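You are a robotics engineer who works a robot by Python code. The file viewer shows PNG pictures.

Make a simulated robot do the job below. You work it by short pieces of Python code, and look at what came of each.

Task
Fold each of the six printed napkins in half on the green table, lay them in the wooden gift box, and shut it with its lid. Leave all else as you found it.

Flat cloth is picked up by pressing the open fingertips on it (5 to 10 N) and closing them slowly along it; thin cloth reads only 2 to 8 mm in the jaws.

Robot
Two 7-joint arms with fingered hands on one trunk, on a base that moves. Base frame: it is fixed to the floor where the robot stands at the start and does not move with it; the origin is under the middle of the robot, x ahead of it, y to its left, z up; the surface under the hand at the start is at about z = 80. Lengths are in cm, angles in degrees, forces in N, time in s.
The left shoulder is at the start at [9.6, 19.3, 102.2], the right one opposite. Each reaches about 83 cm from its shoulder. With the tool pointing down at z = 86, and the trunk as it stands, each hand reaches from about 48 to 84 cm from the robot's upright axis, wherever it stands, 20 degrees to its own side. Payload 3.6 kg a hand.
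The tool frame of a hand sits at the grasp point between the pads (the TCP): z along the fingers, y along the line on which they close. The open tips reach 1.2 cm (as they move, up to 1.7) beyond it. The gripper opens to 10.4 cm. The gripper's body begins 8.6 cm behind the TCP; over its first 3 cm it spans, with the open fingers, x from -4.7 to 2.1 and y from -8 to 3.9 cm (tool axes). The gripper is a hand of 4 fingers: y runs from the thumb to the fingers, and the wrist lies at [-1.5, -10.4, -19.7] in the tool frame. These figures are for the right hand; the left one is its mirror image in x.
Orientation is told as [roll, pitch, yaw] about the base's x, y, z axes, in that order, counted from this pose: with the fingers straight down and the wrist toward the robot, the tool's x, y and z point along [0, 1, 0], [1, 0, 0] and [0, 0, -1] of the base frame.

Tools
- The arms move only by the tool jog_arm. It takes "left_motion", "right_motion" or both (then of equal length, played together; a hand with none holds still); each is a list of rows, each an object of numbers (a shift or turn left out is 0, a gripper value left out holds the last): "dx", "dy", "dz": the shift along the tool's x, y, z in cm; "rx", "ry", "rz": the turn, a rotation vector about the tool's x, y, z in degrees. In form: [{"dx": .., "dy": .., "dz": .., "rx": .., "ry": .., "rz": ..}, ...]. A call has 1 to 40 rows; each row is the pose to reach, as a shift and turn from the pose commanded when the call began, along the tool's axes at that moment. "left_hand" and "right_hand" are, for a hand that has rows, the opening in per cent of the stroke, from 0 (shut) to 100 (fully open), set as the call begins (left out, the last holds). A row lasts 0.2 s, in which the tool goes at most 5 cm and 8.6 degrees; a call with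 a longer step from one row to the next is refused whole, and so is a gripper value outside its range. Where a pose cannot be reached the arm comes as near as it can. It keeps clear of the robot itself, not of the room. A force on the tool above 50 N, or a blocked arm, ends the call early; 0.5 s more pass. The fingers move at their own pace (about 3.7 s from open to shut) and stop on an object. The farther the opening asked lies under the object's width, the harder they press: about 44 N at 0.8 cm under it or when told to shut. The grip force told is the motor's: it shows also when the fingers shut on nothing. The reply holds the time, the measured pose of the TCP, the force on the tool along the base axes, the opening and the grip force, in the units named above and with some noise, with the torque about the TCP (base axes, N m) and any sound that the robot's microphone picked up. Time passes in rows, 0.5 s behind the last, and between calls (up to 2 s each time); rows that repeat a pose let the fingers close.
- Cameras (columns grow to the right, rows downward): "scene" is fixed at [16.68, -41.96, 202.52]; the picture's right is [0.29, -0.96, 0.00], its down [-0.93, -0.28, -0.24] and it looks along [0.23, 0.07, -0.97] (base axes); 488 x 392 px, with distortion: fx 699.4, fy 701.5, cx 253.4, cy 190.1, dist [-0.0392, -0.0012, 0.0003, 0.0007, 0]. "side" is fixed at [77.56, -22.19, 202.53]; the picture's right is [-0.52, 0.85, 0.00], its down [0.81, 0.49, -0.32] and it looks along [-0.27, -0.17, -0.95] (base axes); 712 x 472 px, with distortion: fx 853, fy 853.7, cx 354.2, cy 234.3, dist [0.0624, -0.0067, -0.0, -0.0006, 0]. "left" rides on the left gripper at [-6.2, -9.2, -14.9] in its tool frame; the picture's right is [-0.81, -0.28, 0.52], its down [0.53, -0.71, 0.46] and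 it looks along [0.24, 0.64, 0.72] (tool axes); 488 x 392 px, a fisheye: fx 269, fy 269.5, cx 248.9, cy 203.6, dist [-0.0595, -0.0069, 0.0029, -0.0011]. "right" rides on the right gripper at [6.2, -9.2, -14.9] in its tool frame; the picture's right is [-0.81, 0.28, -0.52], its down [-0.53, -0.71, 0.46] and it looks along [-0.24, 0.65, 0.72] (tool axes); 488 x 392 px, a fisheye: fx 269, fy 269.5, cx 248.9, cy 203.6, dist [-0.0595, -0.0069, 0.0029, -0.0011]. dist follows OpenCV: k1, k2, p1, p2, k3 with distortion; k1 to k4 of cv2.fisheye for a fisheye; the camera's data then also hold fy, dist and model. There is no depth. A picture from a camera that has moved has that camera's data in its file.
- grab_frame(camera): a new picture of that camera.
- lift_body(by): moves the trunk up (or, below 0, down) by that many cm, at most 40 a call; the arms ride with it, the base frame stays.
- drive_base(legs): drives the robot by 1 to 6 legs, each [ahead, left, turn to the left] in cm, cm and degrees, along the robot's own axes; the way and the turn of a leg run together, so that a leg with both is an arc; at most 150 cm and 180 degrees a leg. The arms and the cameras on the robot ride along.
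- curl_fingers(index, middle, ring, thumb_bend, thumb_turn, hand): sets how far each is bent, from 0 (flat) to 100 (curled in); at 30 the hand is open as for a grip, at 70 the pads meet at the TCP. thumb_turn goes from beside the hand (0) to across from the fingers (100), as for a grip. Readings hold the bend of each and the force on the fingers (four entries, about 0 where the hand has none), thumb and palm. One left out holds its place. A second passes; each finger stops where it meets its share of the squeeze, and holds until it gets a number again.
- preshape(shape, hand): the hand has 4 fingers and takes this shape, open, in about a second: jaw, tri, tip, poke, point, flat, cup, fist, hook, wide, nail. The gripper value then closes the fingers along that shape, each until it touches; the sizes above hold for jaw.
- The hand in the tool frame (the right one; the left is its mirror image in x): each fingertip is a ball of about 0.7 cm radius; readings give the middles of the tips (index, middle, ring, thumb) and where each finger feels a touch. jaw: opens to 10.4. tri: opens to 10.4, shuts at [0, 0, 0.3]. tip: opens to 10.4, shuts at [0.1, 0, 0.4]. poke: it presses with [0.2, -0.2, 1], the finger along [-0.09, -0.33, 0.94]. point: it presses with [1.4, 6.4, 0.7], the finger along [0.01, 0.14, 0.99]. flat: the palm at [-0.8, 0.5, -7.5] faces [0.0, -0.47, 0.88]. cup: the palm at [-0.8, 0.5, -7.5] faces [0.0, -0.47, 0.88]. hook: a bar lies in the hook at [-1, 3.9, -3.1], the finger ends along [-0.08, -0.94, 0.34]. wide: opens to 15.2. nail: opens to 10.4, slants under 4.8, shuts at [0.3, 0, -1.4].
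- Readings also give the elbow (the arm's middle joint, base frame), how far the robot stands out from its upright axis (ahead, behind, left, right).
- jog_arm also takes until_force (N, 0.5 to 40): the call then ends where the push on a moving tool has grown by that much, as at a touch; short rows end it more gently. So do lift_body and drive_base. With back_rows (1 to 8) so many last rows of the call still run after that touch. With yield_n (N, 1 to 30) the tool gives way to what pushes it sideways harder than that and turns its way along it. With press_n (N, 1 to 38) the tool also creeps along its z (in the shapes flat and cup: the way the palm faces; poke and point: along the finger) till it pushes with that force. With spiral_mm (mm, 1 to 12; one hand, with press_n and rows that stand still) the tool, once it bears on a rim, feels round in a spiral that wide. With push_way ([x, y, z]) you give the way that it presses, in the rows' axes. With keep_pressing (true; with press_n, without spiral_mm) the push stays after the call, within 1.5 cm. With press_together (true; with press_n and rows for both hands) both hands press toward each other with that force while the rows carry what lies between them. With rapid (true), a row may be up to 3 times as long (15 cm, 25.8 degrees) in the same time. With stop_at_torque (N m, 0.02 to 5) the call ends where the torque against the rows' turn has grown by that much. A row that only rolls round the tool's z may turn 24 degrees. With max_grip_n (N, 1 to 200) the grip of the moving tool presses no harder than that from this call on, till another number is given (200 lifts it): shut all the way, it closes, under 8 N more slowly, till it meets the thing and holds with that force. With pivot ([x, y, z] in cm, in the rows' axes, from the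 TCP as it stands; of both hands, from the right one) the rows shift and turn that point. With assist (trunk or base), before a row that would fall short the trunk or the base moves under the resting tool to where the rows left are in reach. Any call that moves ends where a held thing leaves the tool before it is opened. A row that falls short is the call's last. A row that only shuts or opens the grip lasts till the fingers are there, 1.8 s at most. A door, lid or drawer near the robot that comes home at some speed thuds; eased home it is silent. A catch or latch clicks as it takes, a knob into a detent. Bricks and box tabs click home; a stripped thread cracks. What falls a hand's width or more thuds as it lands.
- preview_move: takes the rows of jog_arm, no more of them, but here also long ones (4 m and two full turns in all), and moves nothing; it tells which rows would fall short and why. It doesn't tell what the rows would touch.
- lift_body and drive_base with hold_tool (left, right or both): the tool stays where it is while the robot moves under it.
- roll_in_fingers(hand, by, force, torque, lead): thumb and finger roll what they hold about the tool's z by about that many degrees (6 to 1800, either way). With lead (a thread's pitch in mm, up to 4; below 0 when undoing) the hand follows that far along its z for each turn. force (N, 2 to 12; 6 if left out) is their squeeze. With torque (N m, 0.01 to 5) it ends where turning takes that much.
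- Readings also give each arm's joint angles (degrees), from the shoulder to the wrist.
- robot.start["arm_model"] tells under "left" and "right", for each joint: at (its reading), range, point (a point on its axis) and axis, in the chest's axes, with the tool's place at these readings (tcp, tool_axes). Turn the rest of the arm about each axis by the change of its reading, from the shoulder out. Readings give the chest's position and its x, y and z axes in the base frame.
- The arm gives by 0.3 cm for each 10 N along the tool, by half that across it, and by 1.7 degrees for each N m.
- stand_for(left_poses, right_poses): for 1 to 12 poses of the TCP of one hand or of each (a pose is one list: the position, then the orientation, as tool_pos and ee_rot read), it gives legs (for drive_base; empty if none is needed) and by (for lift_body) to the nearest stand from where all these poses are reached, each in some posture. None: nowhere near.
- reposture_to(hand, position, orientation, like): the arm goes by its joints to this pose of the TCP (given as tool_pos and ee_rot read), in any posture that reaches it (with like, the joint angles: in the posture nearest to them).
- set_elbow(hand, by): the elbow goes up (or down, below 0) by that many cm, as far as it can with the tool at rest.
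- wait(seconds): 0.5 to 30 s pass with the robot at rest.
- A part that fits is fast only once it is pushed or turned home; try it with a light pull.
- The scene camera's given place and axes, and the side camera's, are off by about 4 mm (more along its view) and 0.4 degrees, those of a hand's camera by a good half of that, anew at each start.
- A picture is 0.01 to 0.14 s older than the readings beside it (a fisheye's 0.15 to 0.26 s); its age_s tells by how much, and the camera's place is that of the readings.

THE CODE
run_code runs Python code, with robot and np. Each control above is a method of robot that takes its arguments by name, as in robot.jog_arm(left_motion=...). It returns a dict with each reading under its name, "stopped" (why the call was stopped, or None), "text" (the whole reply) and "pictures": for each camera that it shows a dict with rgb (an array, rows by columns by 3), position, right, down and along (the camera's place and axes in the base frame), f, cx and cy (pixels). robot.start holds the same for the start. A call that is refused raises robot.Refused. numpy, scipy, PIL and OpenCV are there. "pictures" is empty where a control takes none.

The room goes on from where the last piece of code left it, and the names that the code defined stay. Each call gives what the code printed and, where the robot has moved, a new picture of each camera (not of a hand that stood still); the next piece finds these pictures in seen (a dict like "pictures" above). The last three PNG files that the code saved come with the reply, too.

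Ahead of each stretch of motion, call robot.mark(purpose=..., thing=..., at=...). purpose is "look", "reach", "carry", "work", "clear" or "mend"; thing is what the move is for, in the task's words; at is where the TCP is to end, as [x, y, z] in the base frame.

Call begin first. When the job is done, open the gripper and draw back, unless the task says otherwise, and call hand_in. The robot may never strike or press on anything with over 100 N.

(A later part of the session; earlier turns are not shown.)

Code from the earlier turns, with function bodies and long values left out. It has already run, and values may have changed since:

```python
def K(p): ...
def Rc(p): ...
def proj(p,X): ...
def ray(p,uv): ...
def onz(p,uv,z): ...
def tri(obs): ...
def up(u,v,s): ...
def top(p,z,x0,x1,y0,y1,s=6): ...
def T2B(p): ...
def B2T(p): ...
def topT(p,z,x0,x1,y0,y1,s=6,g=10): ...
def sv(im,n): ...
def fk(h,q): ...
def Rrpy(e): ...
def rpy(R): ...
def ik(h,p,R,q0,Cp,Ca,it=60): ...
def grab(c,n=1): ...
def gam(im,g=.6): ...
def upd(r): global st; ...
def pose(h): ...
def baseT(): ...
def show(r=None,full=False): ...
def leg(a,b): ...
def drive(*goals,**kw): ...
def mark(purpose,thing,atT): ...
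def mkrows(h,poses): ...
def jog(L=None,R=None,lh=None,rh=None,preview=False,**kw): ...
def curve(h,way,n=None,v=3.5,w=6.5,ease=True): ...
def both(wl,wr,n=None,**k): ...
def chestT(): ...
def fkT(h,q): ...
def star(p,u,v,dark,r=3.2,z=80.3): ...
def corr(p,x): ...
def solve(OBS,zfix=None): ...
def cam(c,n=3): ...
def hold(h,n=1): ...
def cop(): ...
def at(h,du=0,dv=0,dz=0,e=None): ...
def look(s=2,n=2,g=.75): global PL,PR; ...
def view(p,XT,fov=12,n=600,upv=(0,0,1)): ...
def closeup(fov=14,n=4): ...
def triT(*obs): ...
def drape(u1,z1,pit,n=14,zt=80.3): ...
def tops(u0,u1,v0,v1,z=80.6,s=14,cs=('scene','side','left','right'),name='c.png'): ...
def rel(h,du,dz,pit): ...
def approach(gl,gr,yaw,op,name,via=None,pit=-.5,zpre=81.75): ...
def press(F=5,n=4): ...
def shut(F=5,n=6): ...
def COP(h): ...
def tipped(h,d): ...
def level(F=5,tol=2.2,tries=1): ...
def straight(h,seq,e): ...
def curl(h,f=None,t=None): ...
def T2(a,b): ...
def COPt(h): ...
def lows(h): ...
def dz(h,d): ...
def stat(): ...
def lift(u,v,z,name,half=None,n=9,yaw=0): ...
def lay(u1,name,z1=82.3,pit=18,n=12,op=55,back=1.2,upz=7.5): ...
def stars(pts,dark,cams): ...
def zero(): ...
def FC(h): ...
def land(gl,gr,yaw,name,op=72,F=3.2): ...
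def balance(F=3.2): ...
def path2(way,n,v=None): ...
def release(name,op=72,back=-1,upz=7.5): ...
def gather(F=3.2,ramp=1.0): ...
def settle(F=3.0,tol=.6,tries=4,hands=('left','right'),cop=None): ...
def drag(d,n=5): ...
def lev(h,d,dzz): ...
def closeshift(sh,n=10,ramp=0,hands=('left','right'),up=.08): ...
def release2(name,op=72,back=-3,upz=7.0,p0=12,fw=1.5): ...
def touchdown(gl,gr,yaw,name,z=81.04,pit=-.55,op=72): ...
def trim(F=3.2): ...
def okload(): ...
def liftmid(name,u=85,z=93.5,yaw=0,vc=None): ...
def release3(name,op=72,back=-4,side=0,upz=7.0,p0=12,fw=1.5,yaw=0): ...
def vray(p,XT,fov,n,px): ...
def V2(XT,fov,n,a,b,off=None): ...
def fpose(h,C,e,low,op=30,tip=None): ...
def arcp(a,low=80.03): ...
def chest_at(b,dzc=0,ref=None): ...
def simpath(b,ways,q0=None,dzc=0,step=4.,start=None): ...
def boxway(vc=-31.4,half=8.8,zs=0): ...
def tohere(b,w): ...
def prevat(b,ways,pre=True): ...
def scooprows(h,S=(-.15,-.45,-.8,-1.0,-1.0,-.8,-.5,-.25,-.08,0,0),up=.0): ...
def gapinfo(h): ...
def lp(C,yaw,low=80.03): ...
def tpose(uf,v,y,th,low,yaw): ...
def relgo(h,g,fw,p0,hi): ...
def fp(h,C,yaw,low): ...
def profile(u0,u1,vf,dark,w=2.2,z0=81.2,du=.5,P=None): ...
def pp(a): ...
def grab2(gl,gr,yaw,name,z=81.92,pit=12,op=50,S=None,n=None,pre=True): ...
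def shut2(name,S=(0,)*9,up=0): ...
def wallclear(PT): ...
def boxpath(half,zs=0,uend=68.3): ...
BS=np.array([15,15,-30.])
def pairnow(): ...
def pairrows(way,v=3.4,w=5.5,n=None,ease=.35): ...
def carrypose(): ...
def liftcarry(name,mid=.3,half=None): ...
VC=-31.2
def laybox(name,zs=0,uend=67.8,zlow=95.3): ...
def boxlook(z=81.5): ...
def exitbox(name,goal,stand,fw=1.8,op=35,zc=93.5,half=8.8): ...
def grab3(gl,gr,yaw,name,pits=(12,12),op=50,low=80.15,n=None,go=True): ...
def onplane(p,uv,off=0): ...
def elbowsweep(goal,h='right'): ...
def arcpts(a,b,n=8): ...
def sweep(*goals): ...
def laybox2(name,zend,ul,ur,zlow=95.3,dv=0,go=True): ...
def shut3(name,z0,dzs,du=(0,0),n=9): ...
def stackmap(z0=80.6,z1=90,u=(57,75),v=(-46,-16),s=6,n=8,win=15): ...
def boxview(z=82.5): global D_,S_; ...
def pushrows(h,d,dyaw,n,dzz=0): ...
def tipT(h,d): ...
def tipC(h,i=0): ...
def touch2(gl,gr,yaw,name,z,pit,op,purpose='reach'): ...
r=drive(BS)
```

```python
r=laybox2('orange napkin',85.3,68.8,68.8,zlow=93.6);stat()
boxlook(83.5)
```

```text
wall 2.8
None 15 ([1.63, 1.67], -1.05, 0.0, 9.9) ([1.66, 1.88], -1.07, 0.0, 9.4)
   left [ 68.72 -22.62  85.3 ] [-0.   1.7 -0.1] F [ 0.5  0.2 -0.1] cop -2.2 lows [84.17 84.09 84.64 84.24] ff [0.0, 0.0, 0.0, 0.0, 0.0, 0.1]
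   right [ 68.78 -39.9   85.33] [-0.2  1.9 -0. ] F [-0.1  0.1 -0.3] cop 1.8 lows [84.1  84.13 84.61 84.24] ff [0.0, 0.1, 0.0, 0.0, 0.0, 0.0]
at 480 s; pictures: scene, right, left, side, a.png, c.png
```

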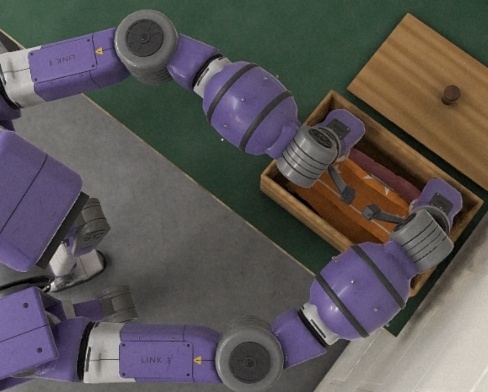

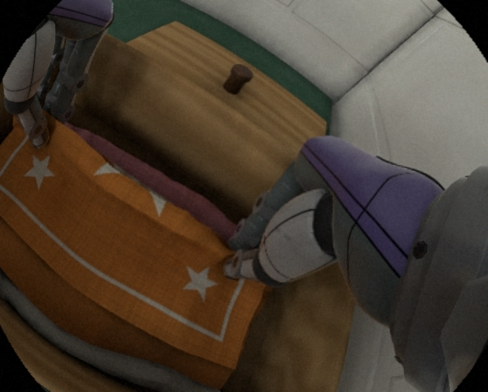

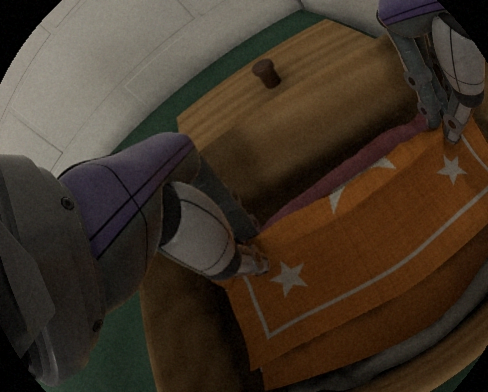

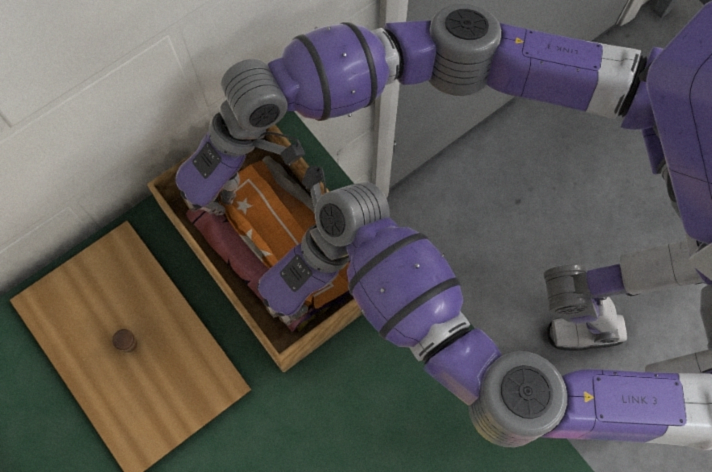

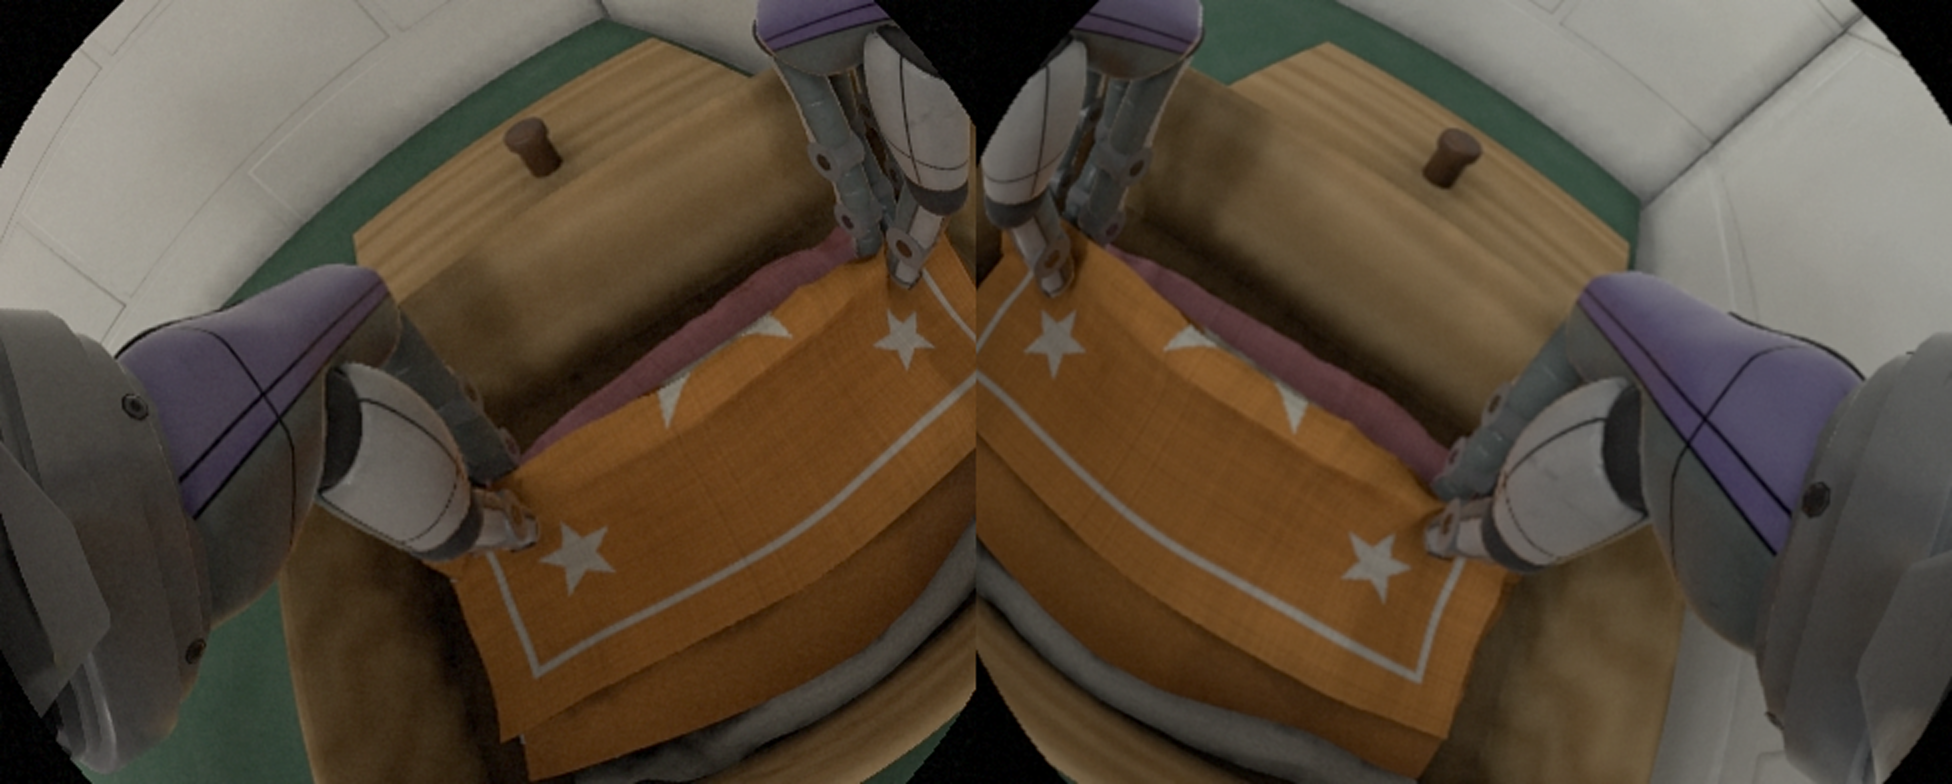

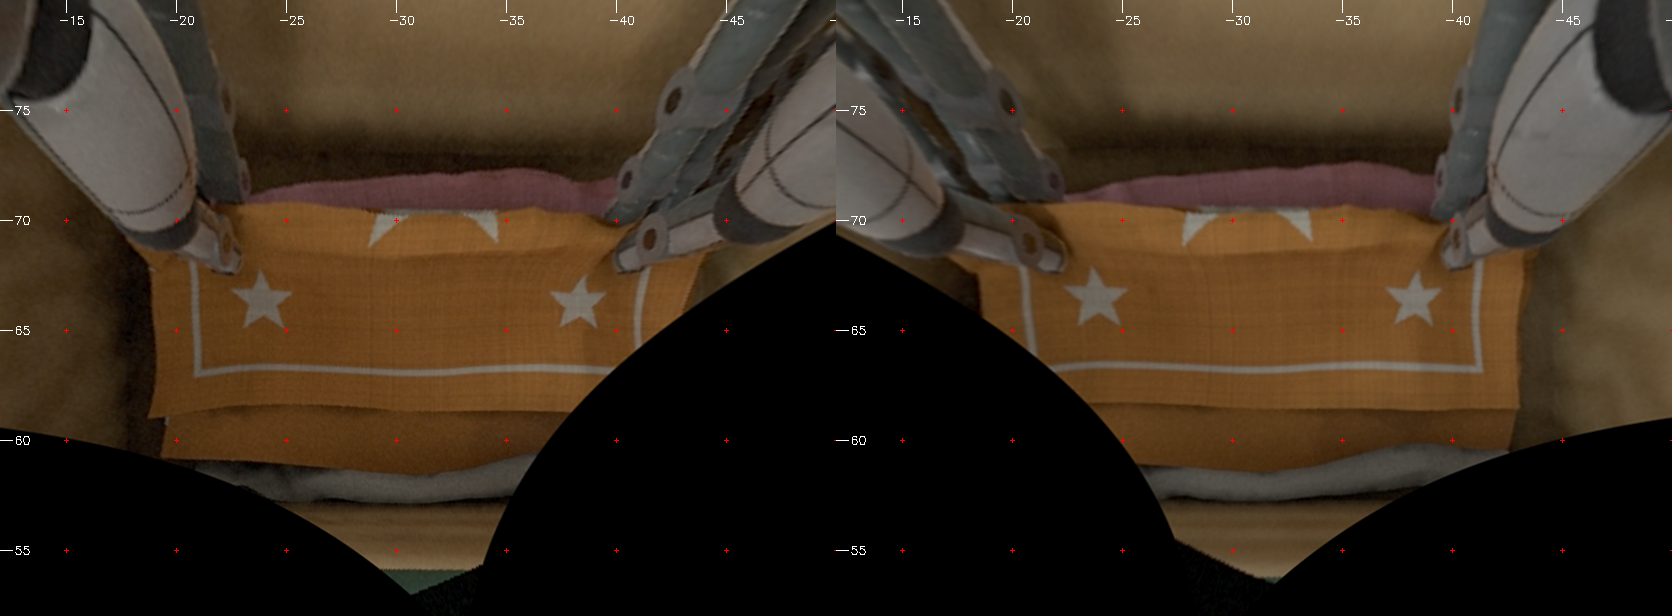

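```python
r=exitbox('orange napkin',goal=[97.8,60.6,93.5,0,2],stand=[28,57,0],fw=.35,op=38);stat()
boxview(83.8);print(sweep([28,57,0]))
```

```text
wall 3.5
None 16
   left [81.45 -9.41 93.45] [ -0.2   2.  -30.1] F [ 0.   0.4 -0.3] cop 2.4 lows [92.23 92.32 92.59 92.53] ff [0.0, 0.0, 0.1, 0.1, 0.0, 0.0]
   right [ 72.64 -24.68  93.52] [  0.1   1.9 -30.2] F [ 0.2  0.2 -0.3] cop 0.9 lows [92.32 92.21 92.68 92.58] ff [0.0, 0.1, 0.0, 0.1, 0.0, 0.0]
14.5
at 484 s; pictures: scene, right, left, side, a.png, c.png
```

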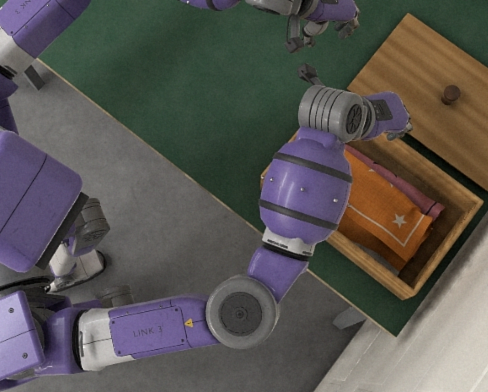

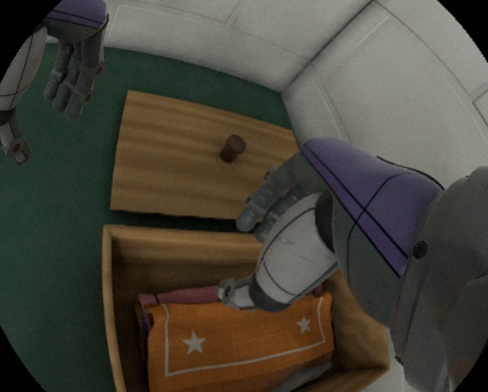

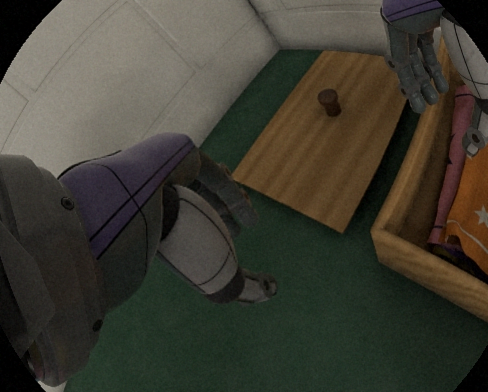

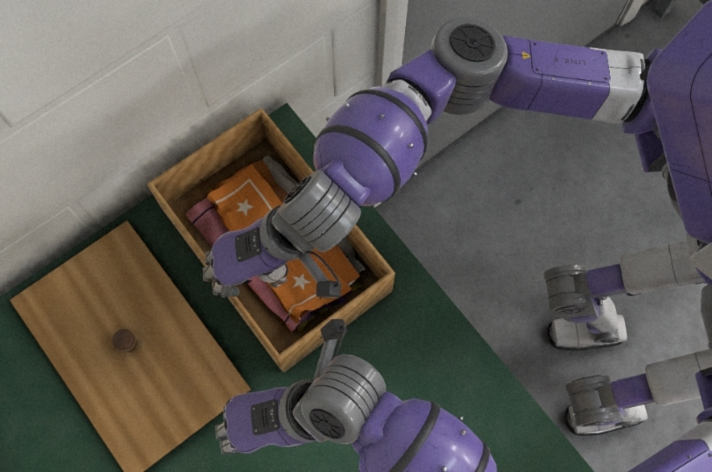

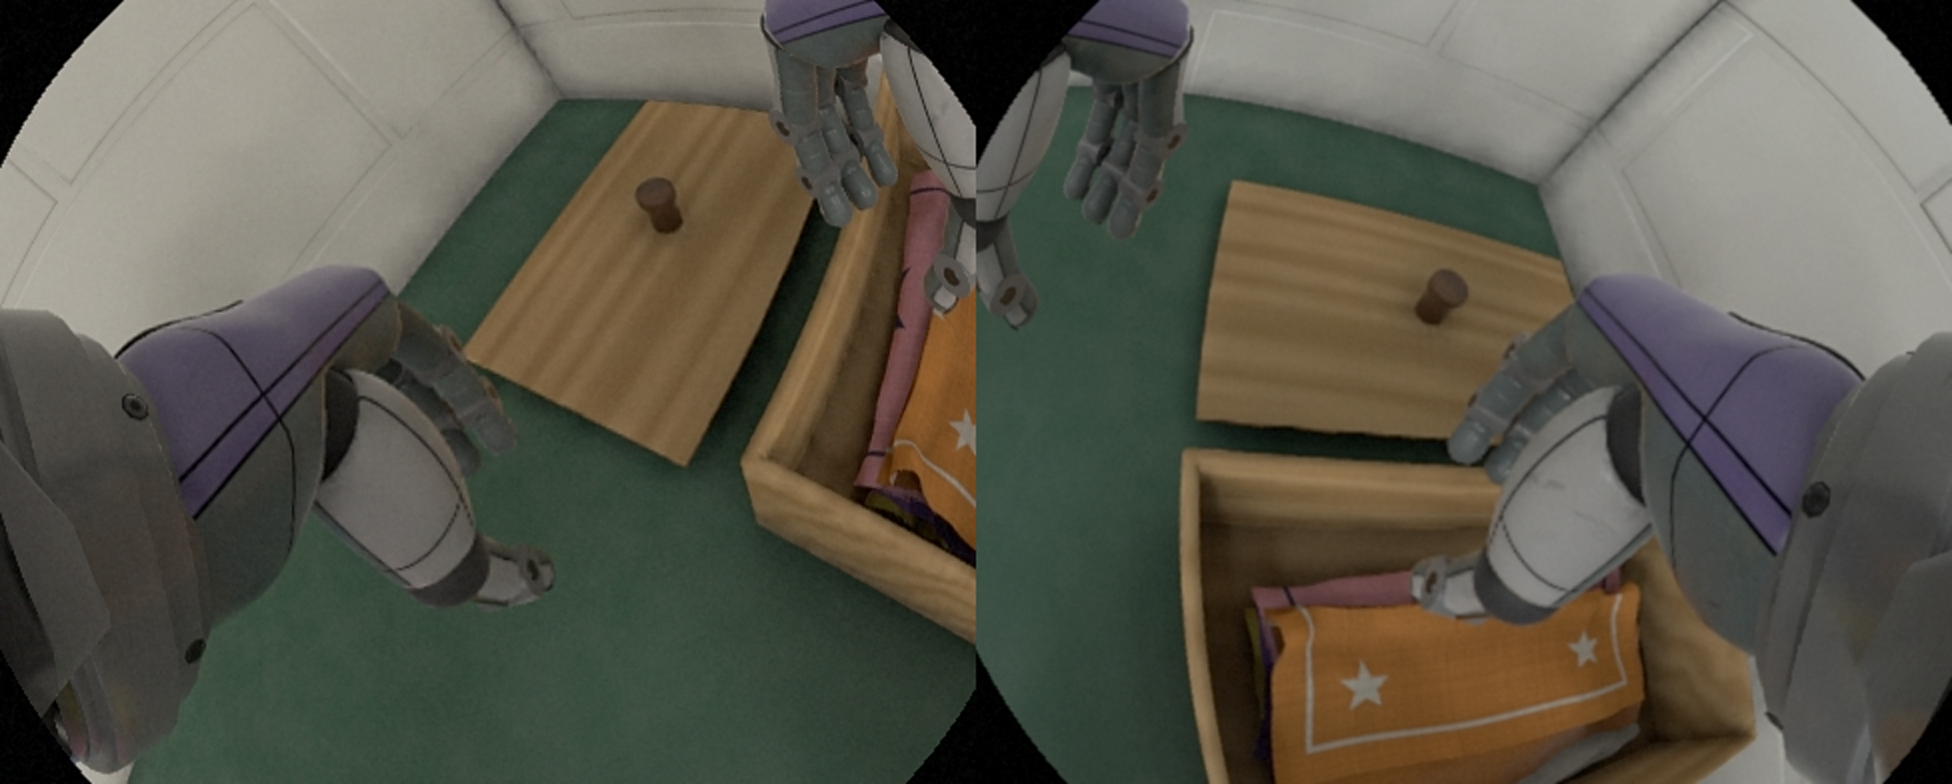

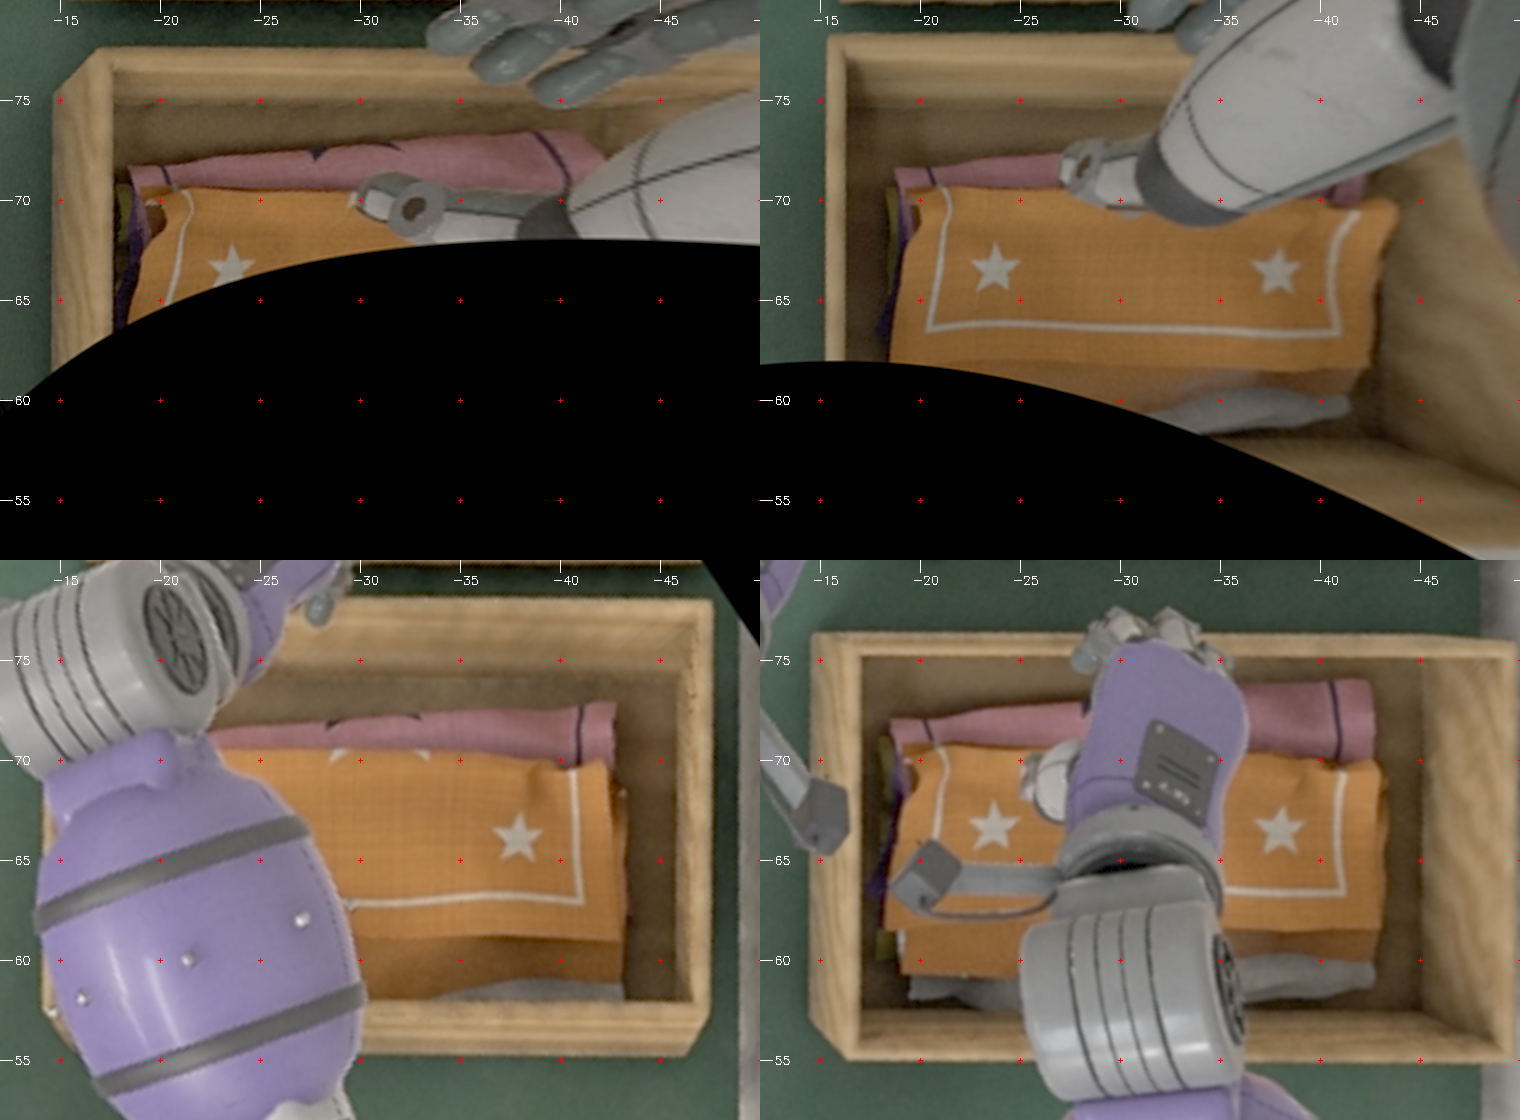

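```python
LIDL2,LIDR2=PL,PR
mark('reach','blue napkin',[100,60.6,81.1])
r=drive([28,57,0]);print(r['stopped'],baseT());stat();look(n=6)
sv(gam(np.hstack([topT(p,81.0,85,109,43,78,24,5) for p in(PL,PR)]),.8),'c.png')
print(profile(93,104,lambda u:70.8,False).round(2))
print(profile(93,104,lambda u:50.4,False).round(2))
```

```text
None [27.8  57.18  0.5 ]
   left [97.7  70.09 93.44] [-0.2  2.   0.9] F [ 0.1  0.3 -0.1] cop 0.5 lows [92.22 92.31 92.58 92.52] ff [0.0, 0.0, 0.1, 0.0, 0.0, 0.0]
   right [97.96 52.49 93.52] [0.1 1.9 0.8] F [-0.2  0.5 -0.2] cop 1.7 lows [92.32 92.21 92.68 92.58] ff [0.0, 0.0, 0.1, 0.0, 0.1, 0.0]
[[ 94.56  71.1   80.78   0.62]
 [ 95.08  71.02  80.78   0.66]
 [ 95.64  70.99  80.58   0.69]
 [ 96.16  70.91  80.59   0.64]
 [ 96.68  70.83  80.59   0.65]
 [ 97.26  70.84  80.38   0.61]
 [ 97.72  70.71  80.6    0.67]
 [ 98.24  70.67  80.6    0.7 ]
 [ 98.75  70.67  80.6    0.67]
 [ 99.12  70.49  81.01   0.64]
 [ 99.55  70.4   81.21   0.67]
 [ 99.97  70.36  81.41   0.66]
 [100.3   70.31  81.79   0.63]
 [100.91  70.83  81.38   0.54]
 [ 99.96  69.56  84.66   0.44]
 [101.97  70.24  81.41   0.67]
 [102.97  72.05  80.93   0.15]]
[[ 93.63  50.69  79.7    0.14]
 [ 94.08  50.65  80.36   0.7 ]
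 [ 94.55  50.75  80.56   0.67]
 [ 95.1   50.7   80.35   0.68]
 [ 95.52  50.85  80.77   0.65]
 [ 96.08  50.79  80.56   0.68]
 [ 96.58  50.83  80.56   0.71]
 [ 97.04  50.93  80.76   0.69]
 [ 97.54  50.97  80.76   0.69]
 [ 98.11  50.87  80.56   0.65]
 [ 98.62  50.91  80.55   0.64]
 [ 99.13  50.95  80.55   0.63]
 [ 99.55  51.13  80.75   0.6 ]
 [ 99.98  51.22  80.95   0.65]
 [100.33  51.25  81.36   0.66]
 [100.61  51.2   81.95   0.2 ]]
at 488 s; pictures: scene, right, left, side, a.png, c.png
```

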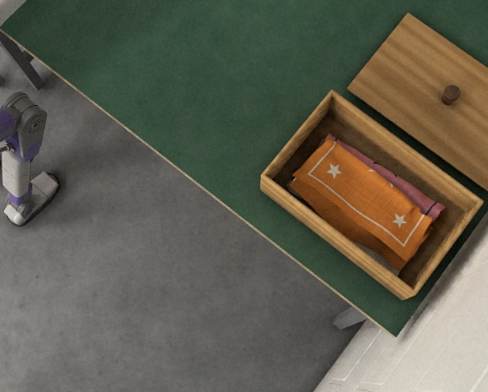

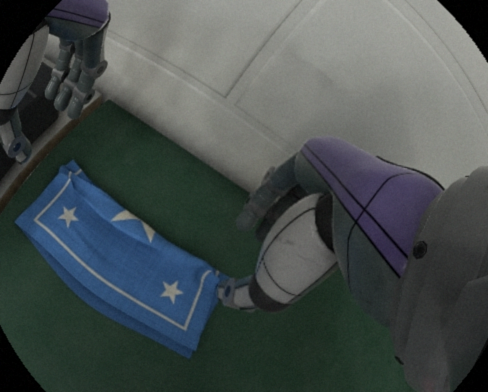

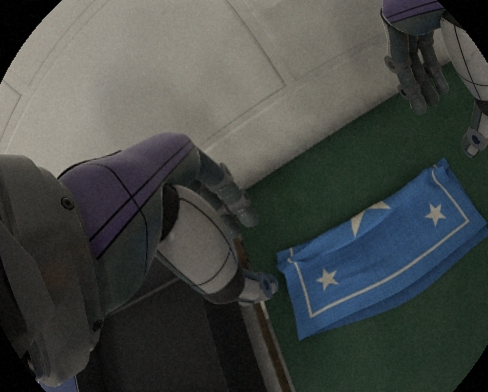

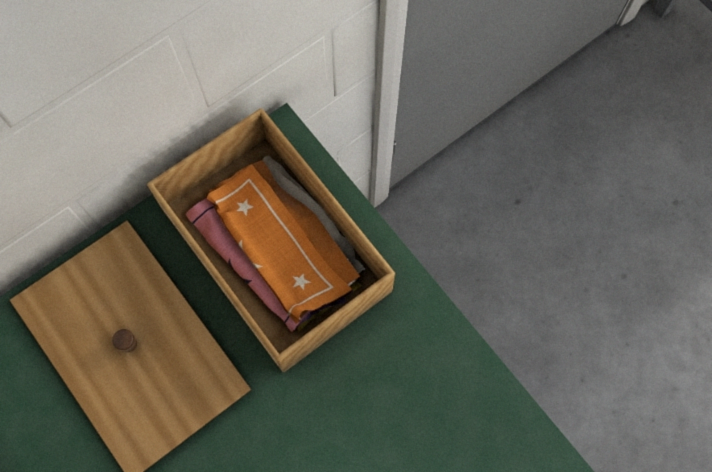

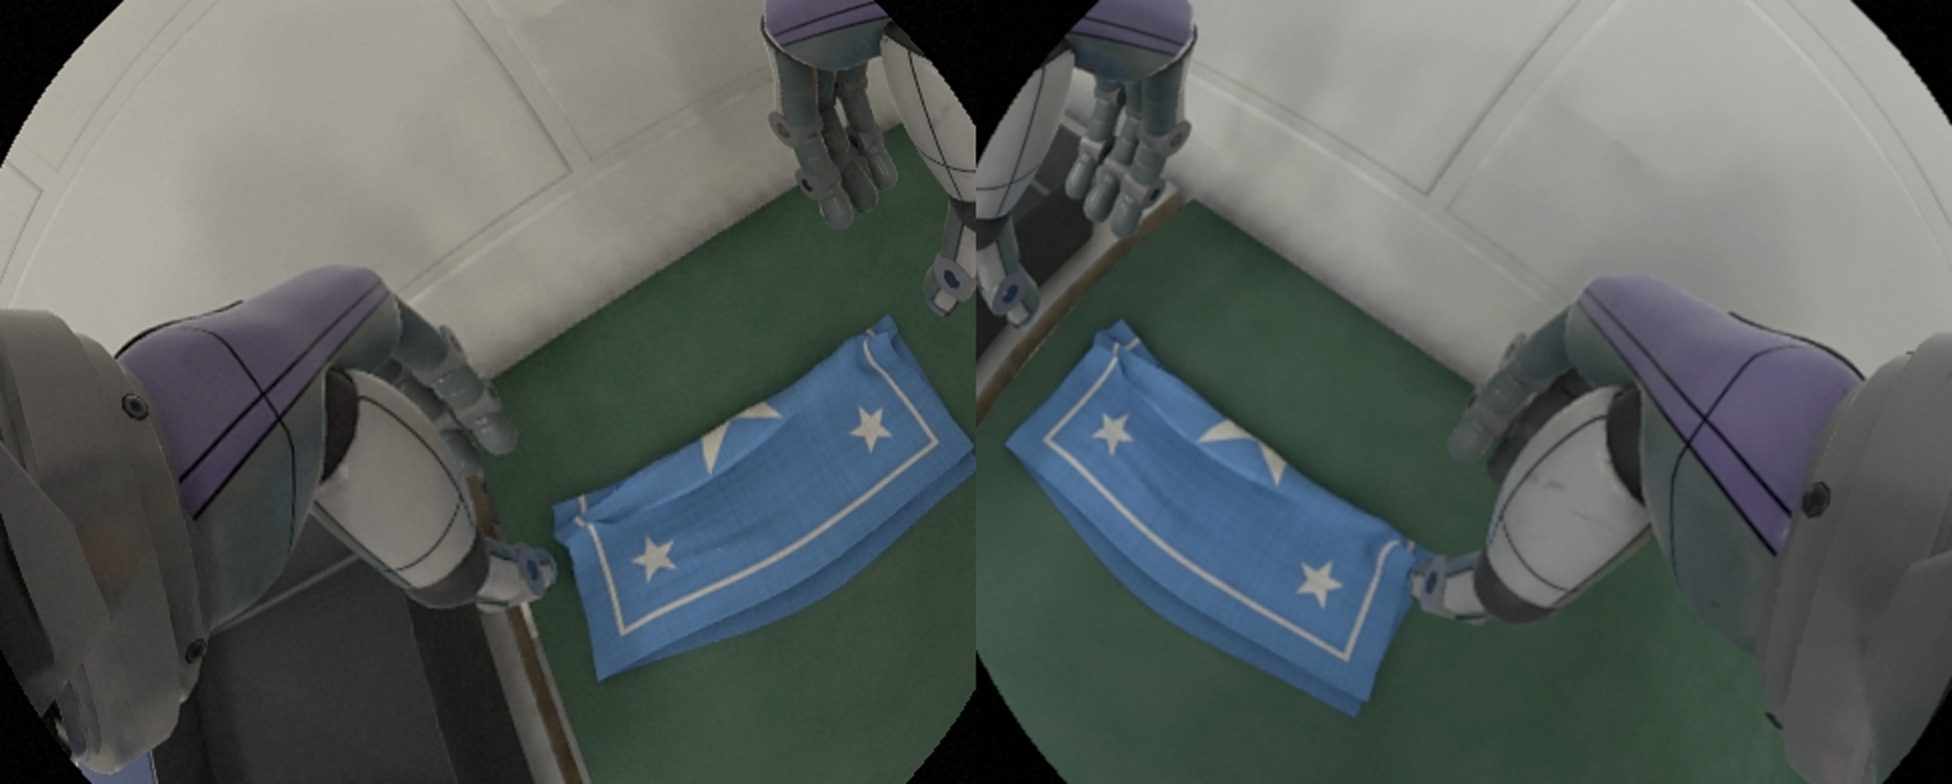

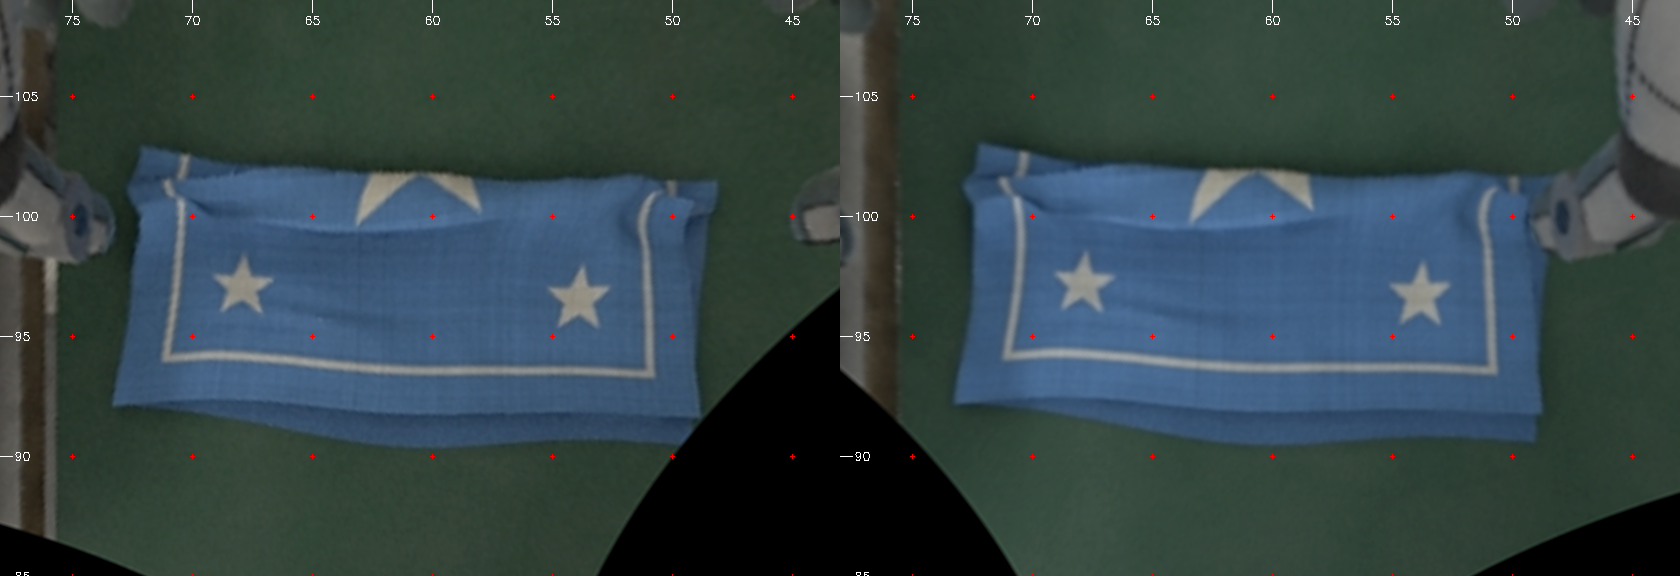

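```python
r=touch2((101.0,69.2),(100.2,52.0),-2.6,'blue napkin',81.08,1.1,34);stat();look()
```

```text
None [(array([101.02,  69.21,  81.24]), array([ 0. ,  0.9, -2.6]), (2.8, 2.1), array([80.1 , 80.15, 80.51, 80.27])), (array([100.2 ,  51.99,  81.21]), array([ 0.2,  1.1, -2.4]), (2.4, 0.2), array([80.07, 80.04, 80.45, 80.27]))]
   left [101.02  69.21  81.24] [ 0.   0.9 -2.6] F [0.3 1.1 2.7] cop 2.6 lows [80.1  80.15 80.51 80.27] ff [2.4, 0.1, 0.0, 0.0, 0.0, 0.1]
   right [100.2   51.99  81.21] [ 0.2  1.1 -2.4] F [ 0.3 -0.1  2.2] cop 1.9 lows [80.07 80.04 80.45 80.27] ff [1.1, 1.1, 0.1, 0.1, 0.0, 0.1]
at 490 s; pictures: scene, right, left, side, a.png
```

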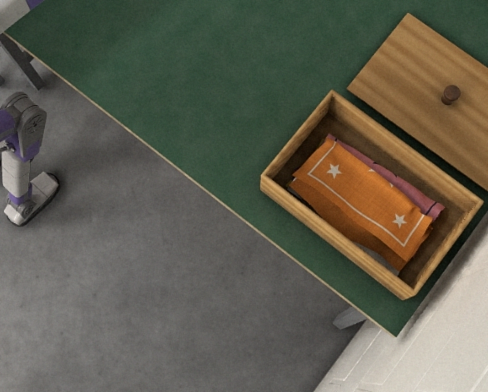

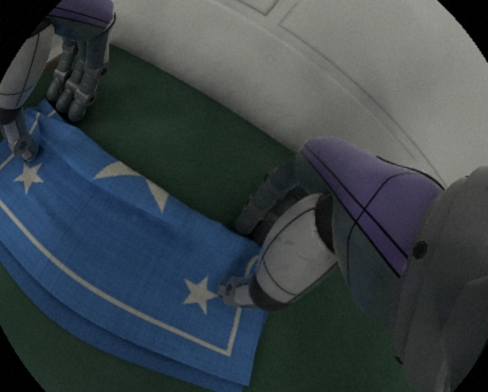

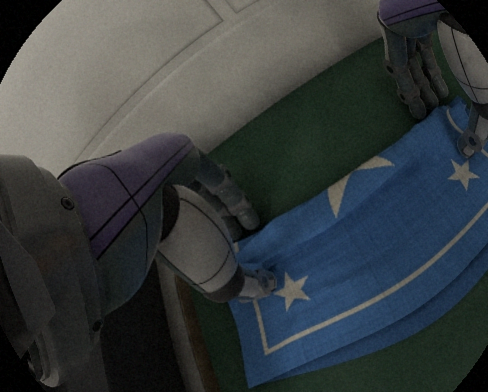

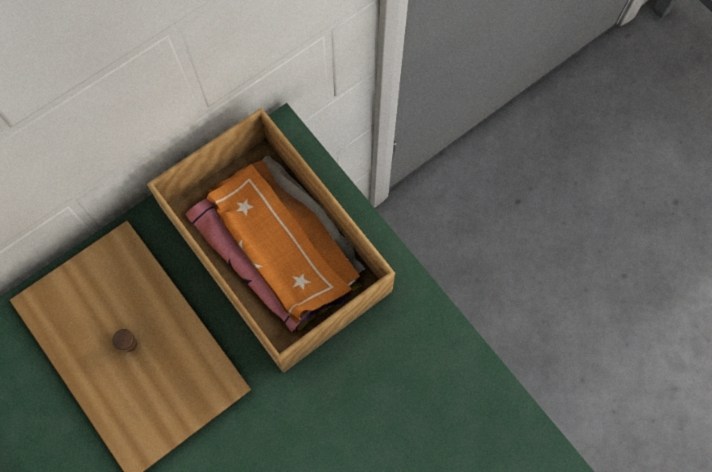

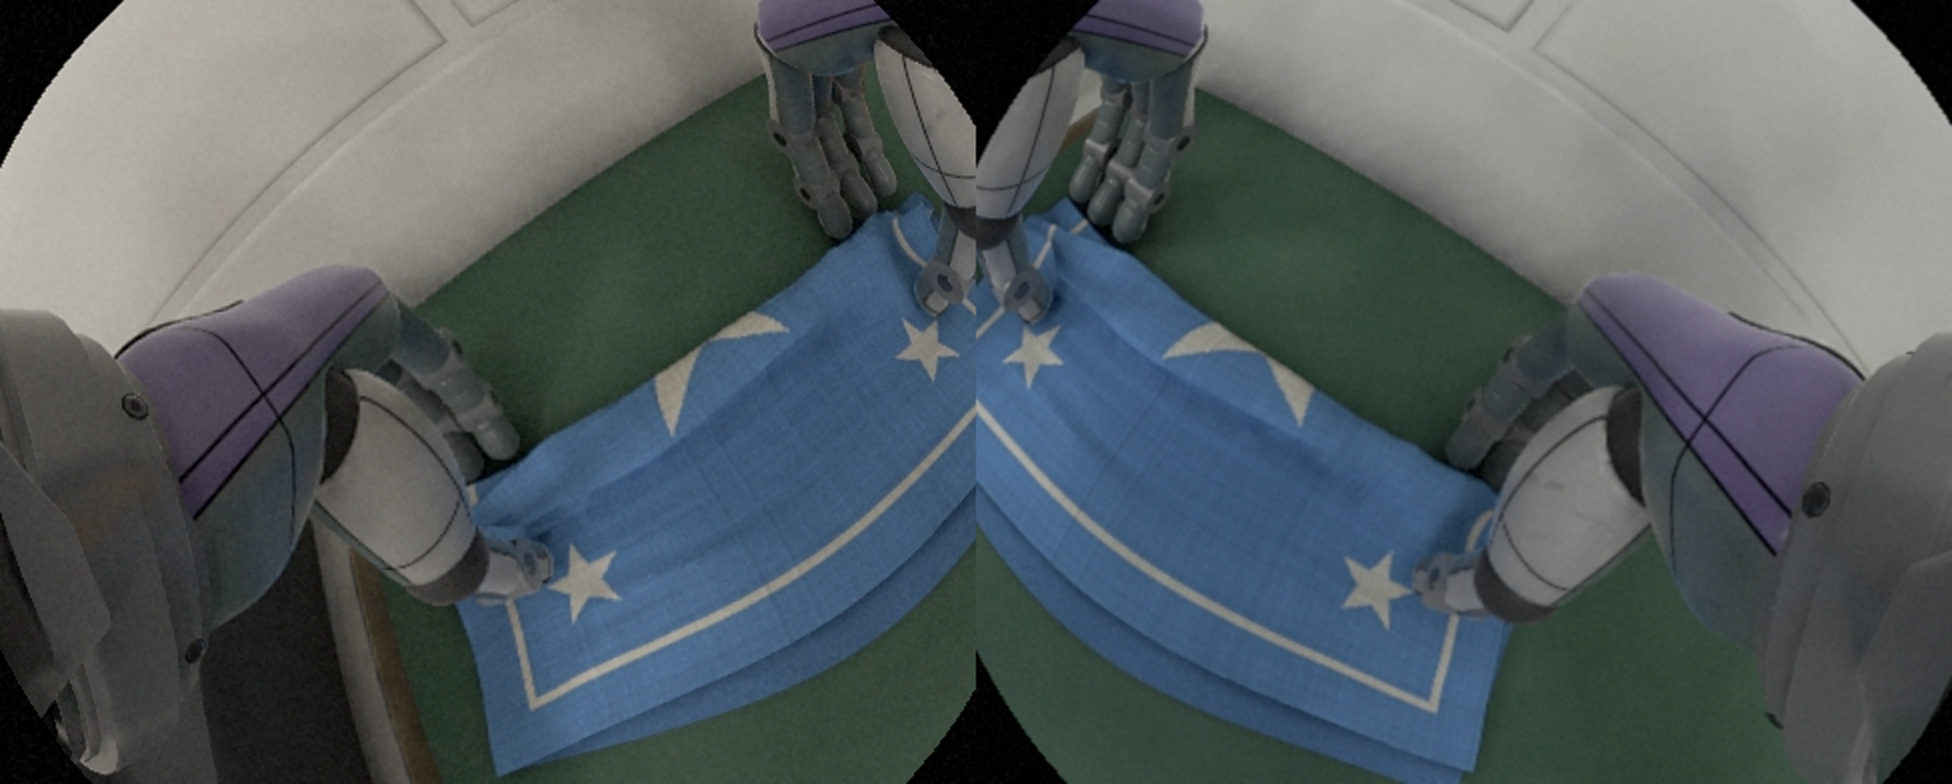

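```python
mark('work','blue napkin',[100.6,60.6,81.15])
r=jog([lev('left',-1.3,-.08)],[lev('right',-1.3,-.1)]);stat()
```

```text
left [100.95  69.14  81.25] [-0.2 -0.3 -2.6] F [0.5 0.9 3.5] cop -3.8 lows [80.17 80.21 80.56 80.25] ff [0.0, 0.1, 0.0, 0.1, 0.1, 0.0]
   right [100.14  52.02  81.21] [-0.2  0.  -2.4] F [0.4 0.  3.6] cop -3.0 lows [80.11 80.09 80.52 80.22] ff [0.1, 0.1, 0.0, 0.1, 0.0, 0.0]
at 491 s; pictures: scene, side
```

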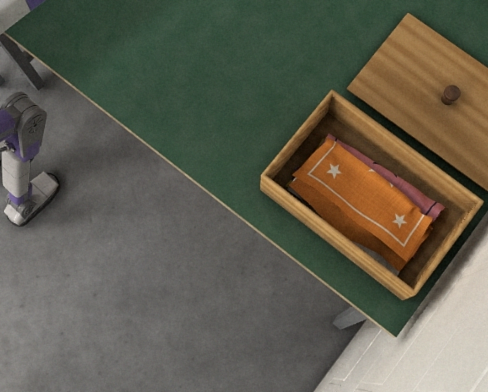

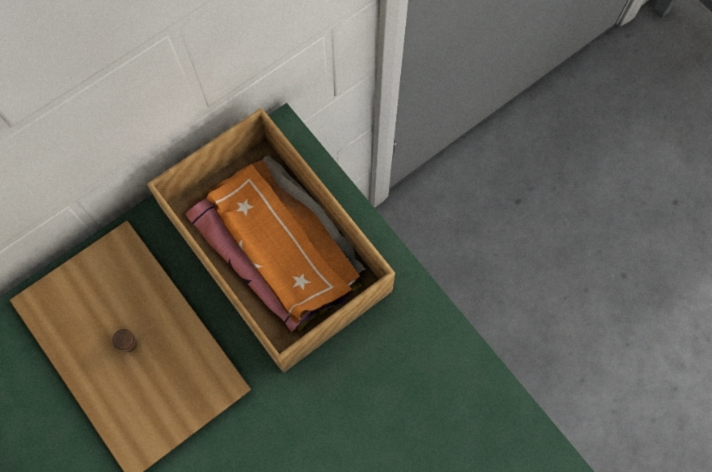

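```python
def ramp(h,dp,n=6): return [lev(h,dp*min(1,(i+1)/3),-.03) for i in range(n)]
r=jog(ramp('left',.7),ramp('right',.5),lh=15,rh=15,press_n=4,max_grip_n=22);print(r['stopped']);stat();print(gapinfo('left'),gapinfo('right'))
r=jog([dz('left',.1)]*5,[dz('right',.1)]*5,lh=0,rh=0,max_grip_n=10);print(r['stopped']);stat();print(gapinfo('left'),gapinfo('right'))
look(n=3);sv(gam(np.hstack([topT(p,80.8,85,109,43,78,24,5) for p in(PL,PR)]),.8),'c.png')
```

```text
None
   left [100.95  69.18  81.09] [-0.2  0.4 -2.7] F [0.3 0.9 3.4] cop 0.3 lows [80.05 80.11 80.36 80.46] ff [3.4, 0.0, 0.1, 0.1, 0.0, 0.1]
   right [100.18  52.    81.1 ] [ 0.2  0.3 -2.4] F [ 1.2 -0.5  3.2] cop 1.2 lows [80.05 80.13 80.42 80.47] ff [0.0, 0.1, 0.0, 0.0, 0.1, 0.0]
([1.51, 1.97], -0.52, 1.13, 4.8) ([1.64, 2.02], -0.6, 1.16, 6.5)
None
   left [101.    69.22  81.15] [-0.2  0.4 -2.6] F [0.6 1.1 2.7] cop 1.2 lows [80.18 80.09 80.37 80.34] ff [2.7, 0.1, 0.0, 0.1, 0.1, 0.1]
   right [100.2   52.    81.24] [ 0.2  0.3 -2.4] F [ 1.1 -0.2  3. ] cop 0.1 lows [80.11 80.05 80.52 80.51] ff [0.0, 0.1, 0.0, 0.0, 0.0, 0.0]
([1.59, 2.03], -0.75, 0.7, 10.0) ([1.75, 2.0], -0.83, 0.38, 10.4)
at 494 s; pictures: scene, right, left, side, a.png, c.png
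```

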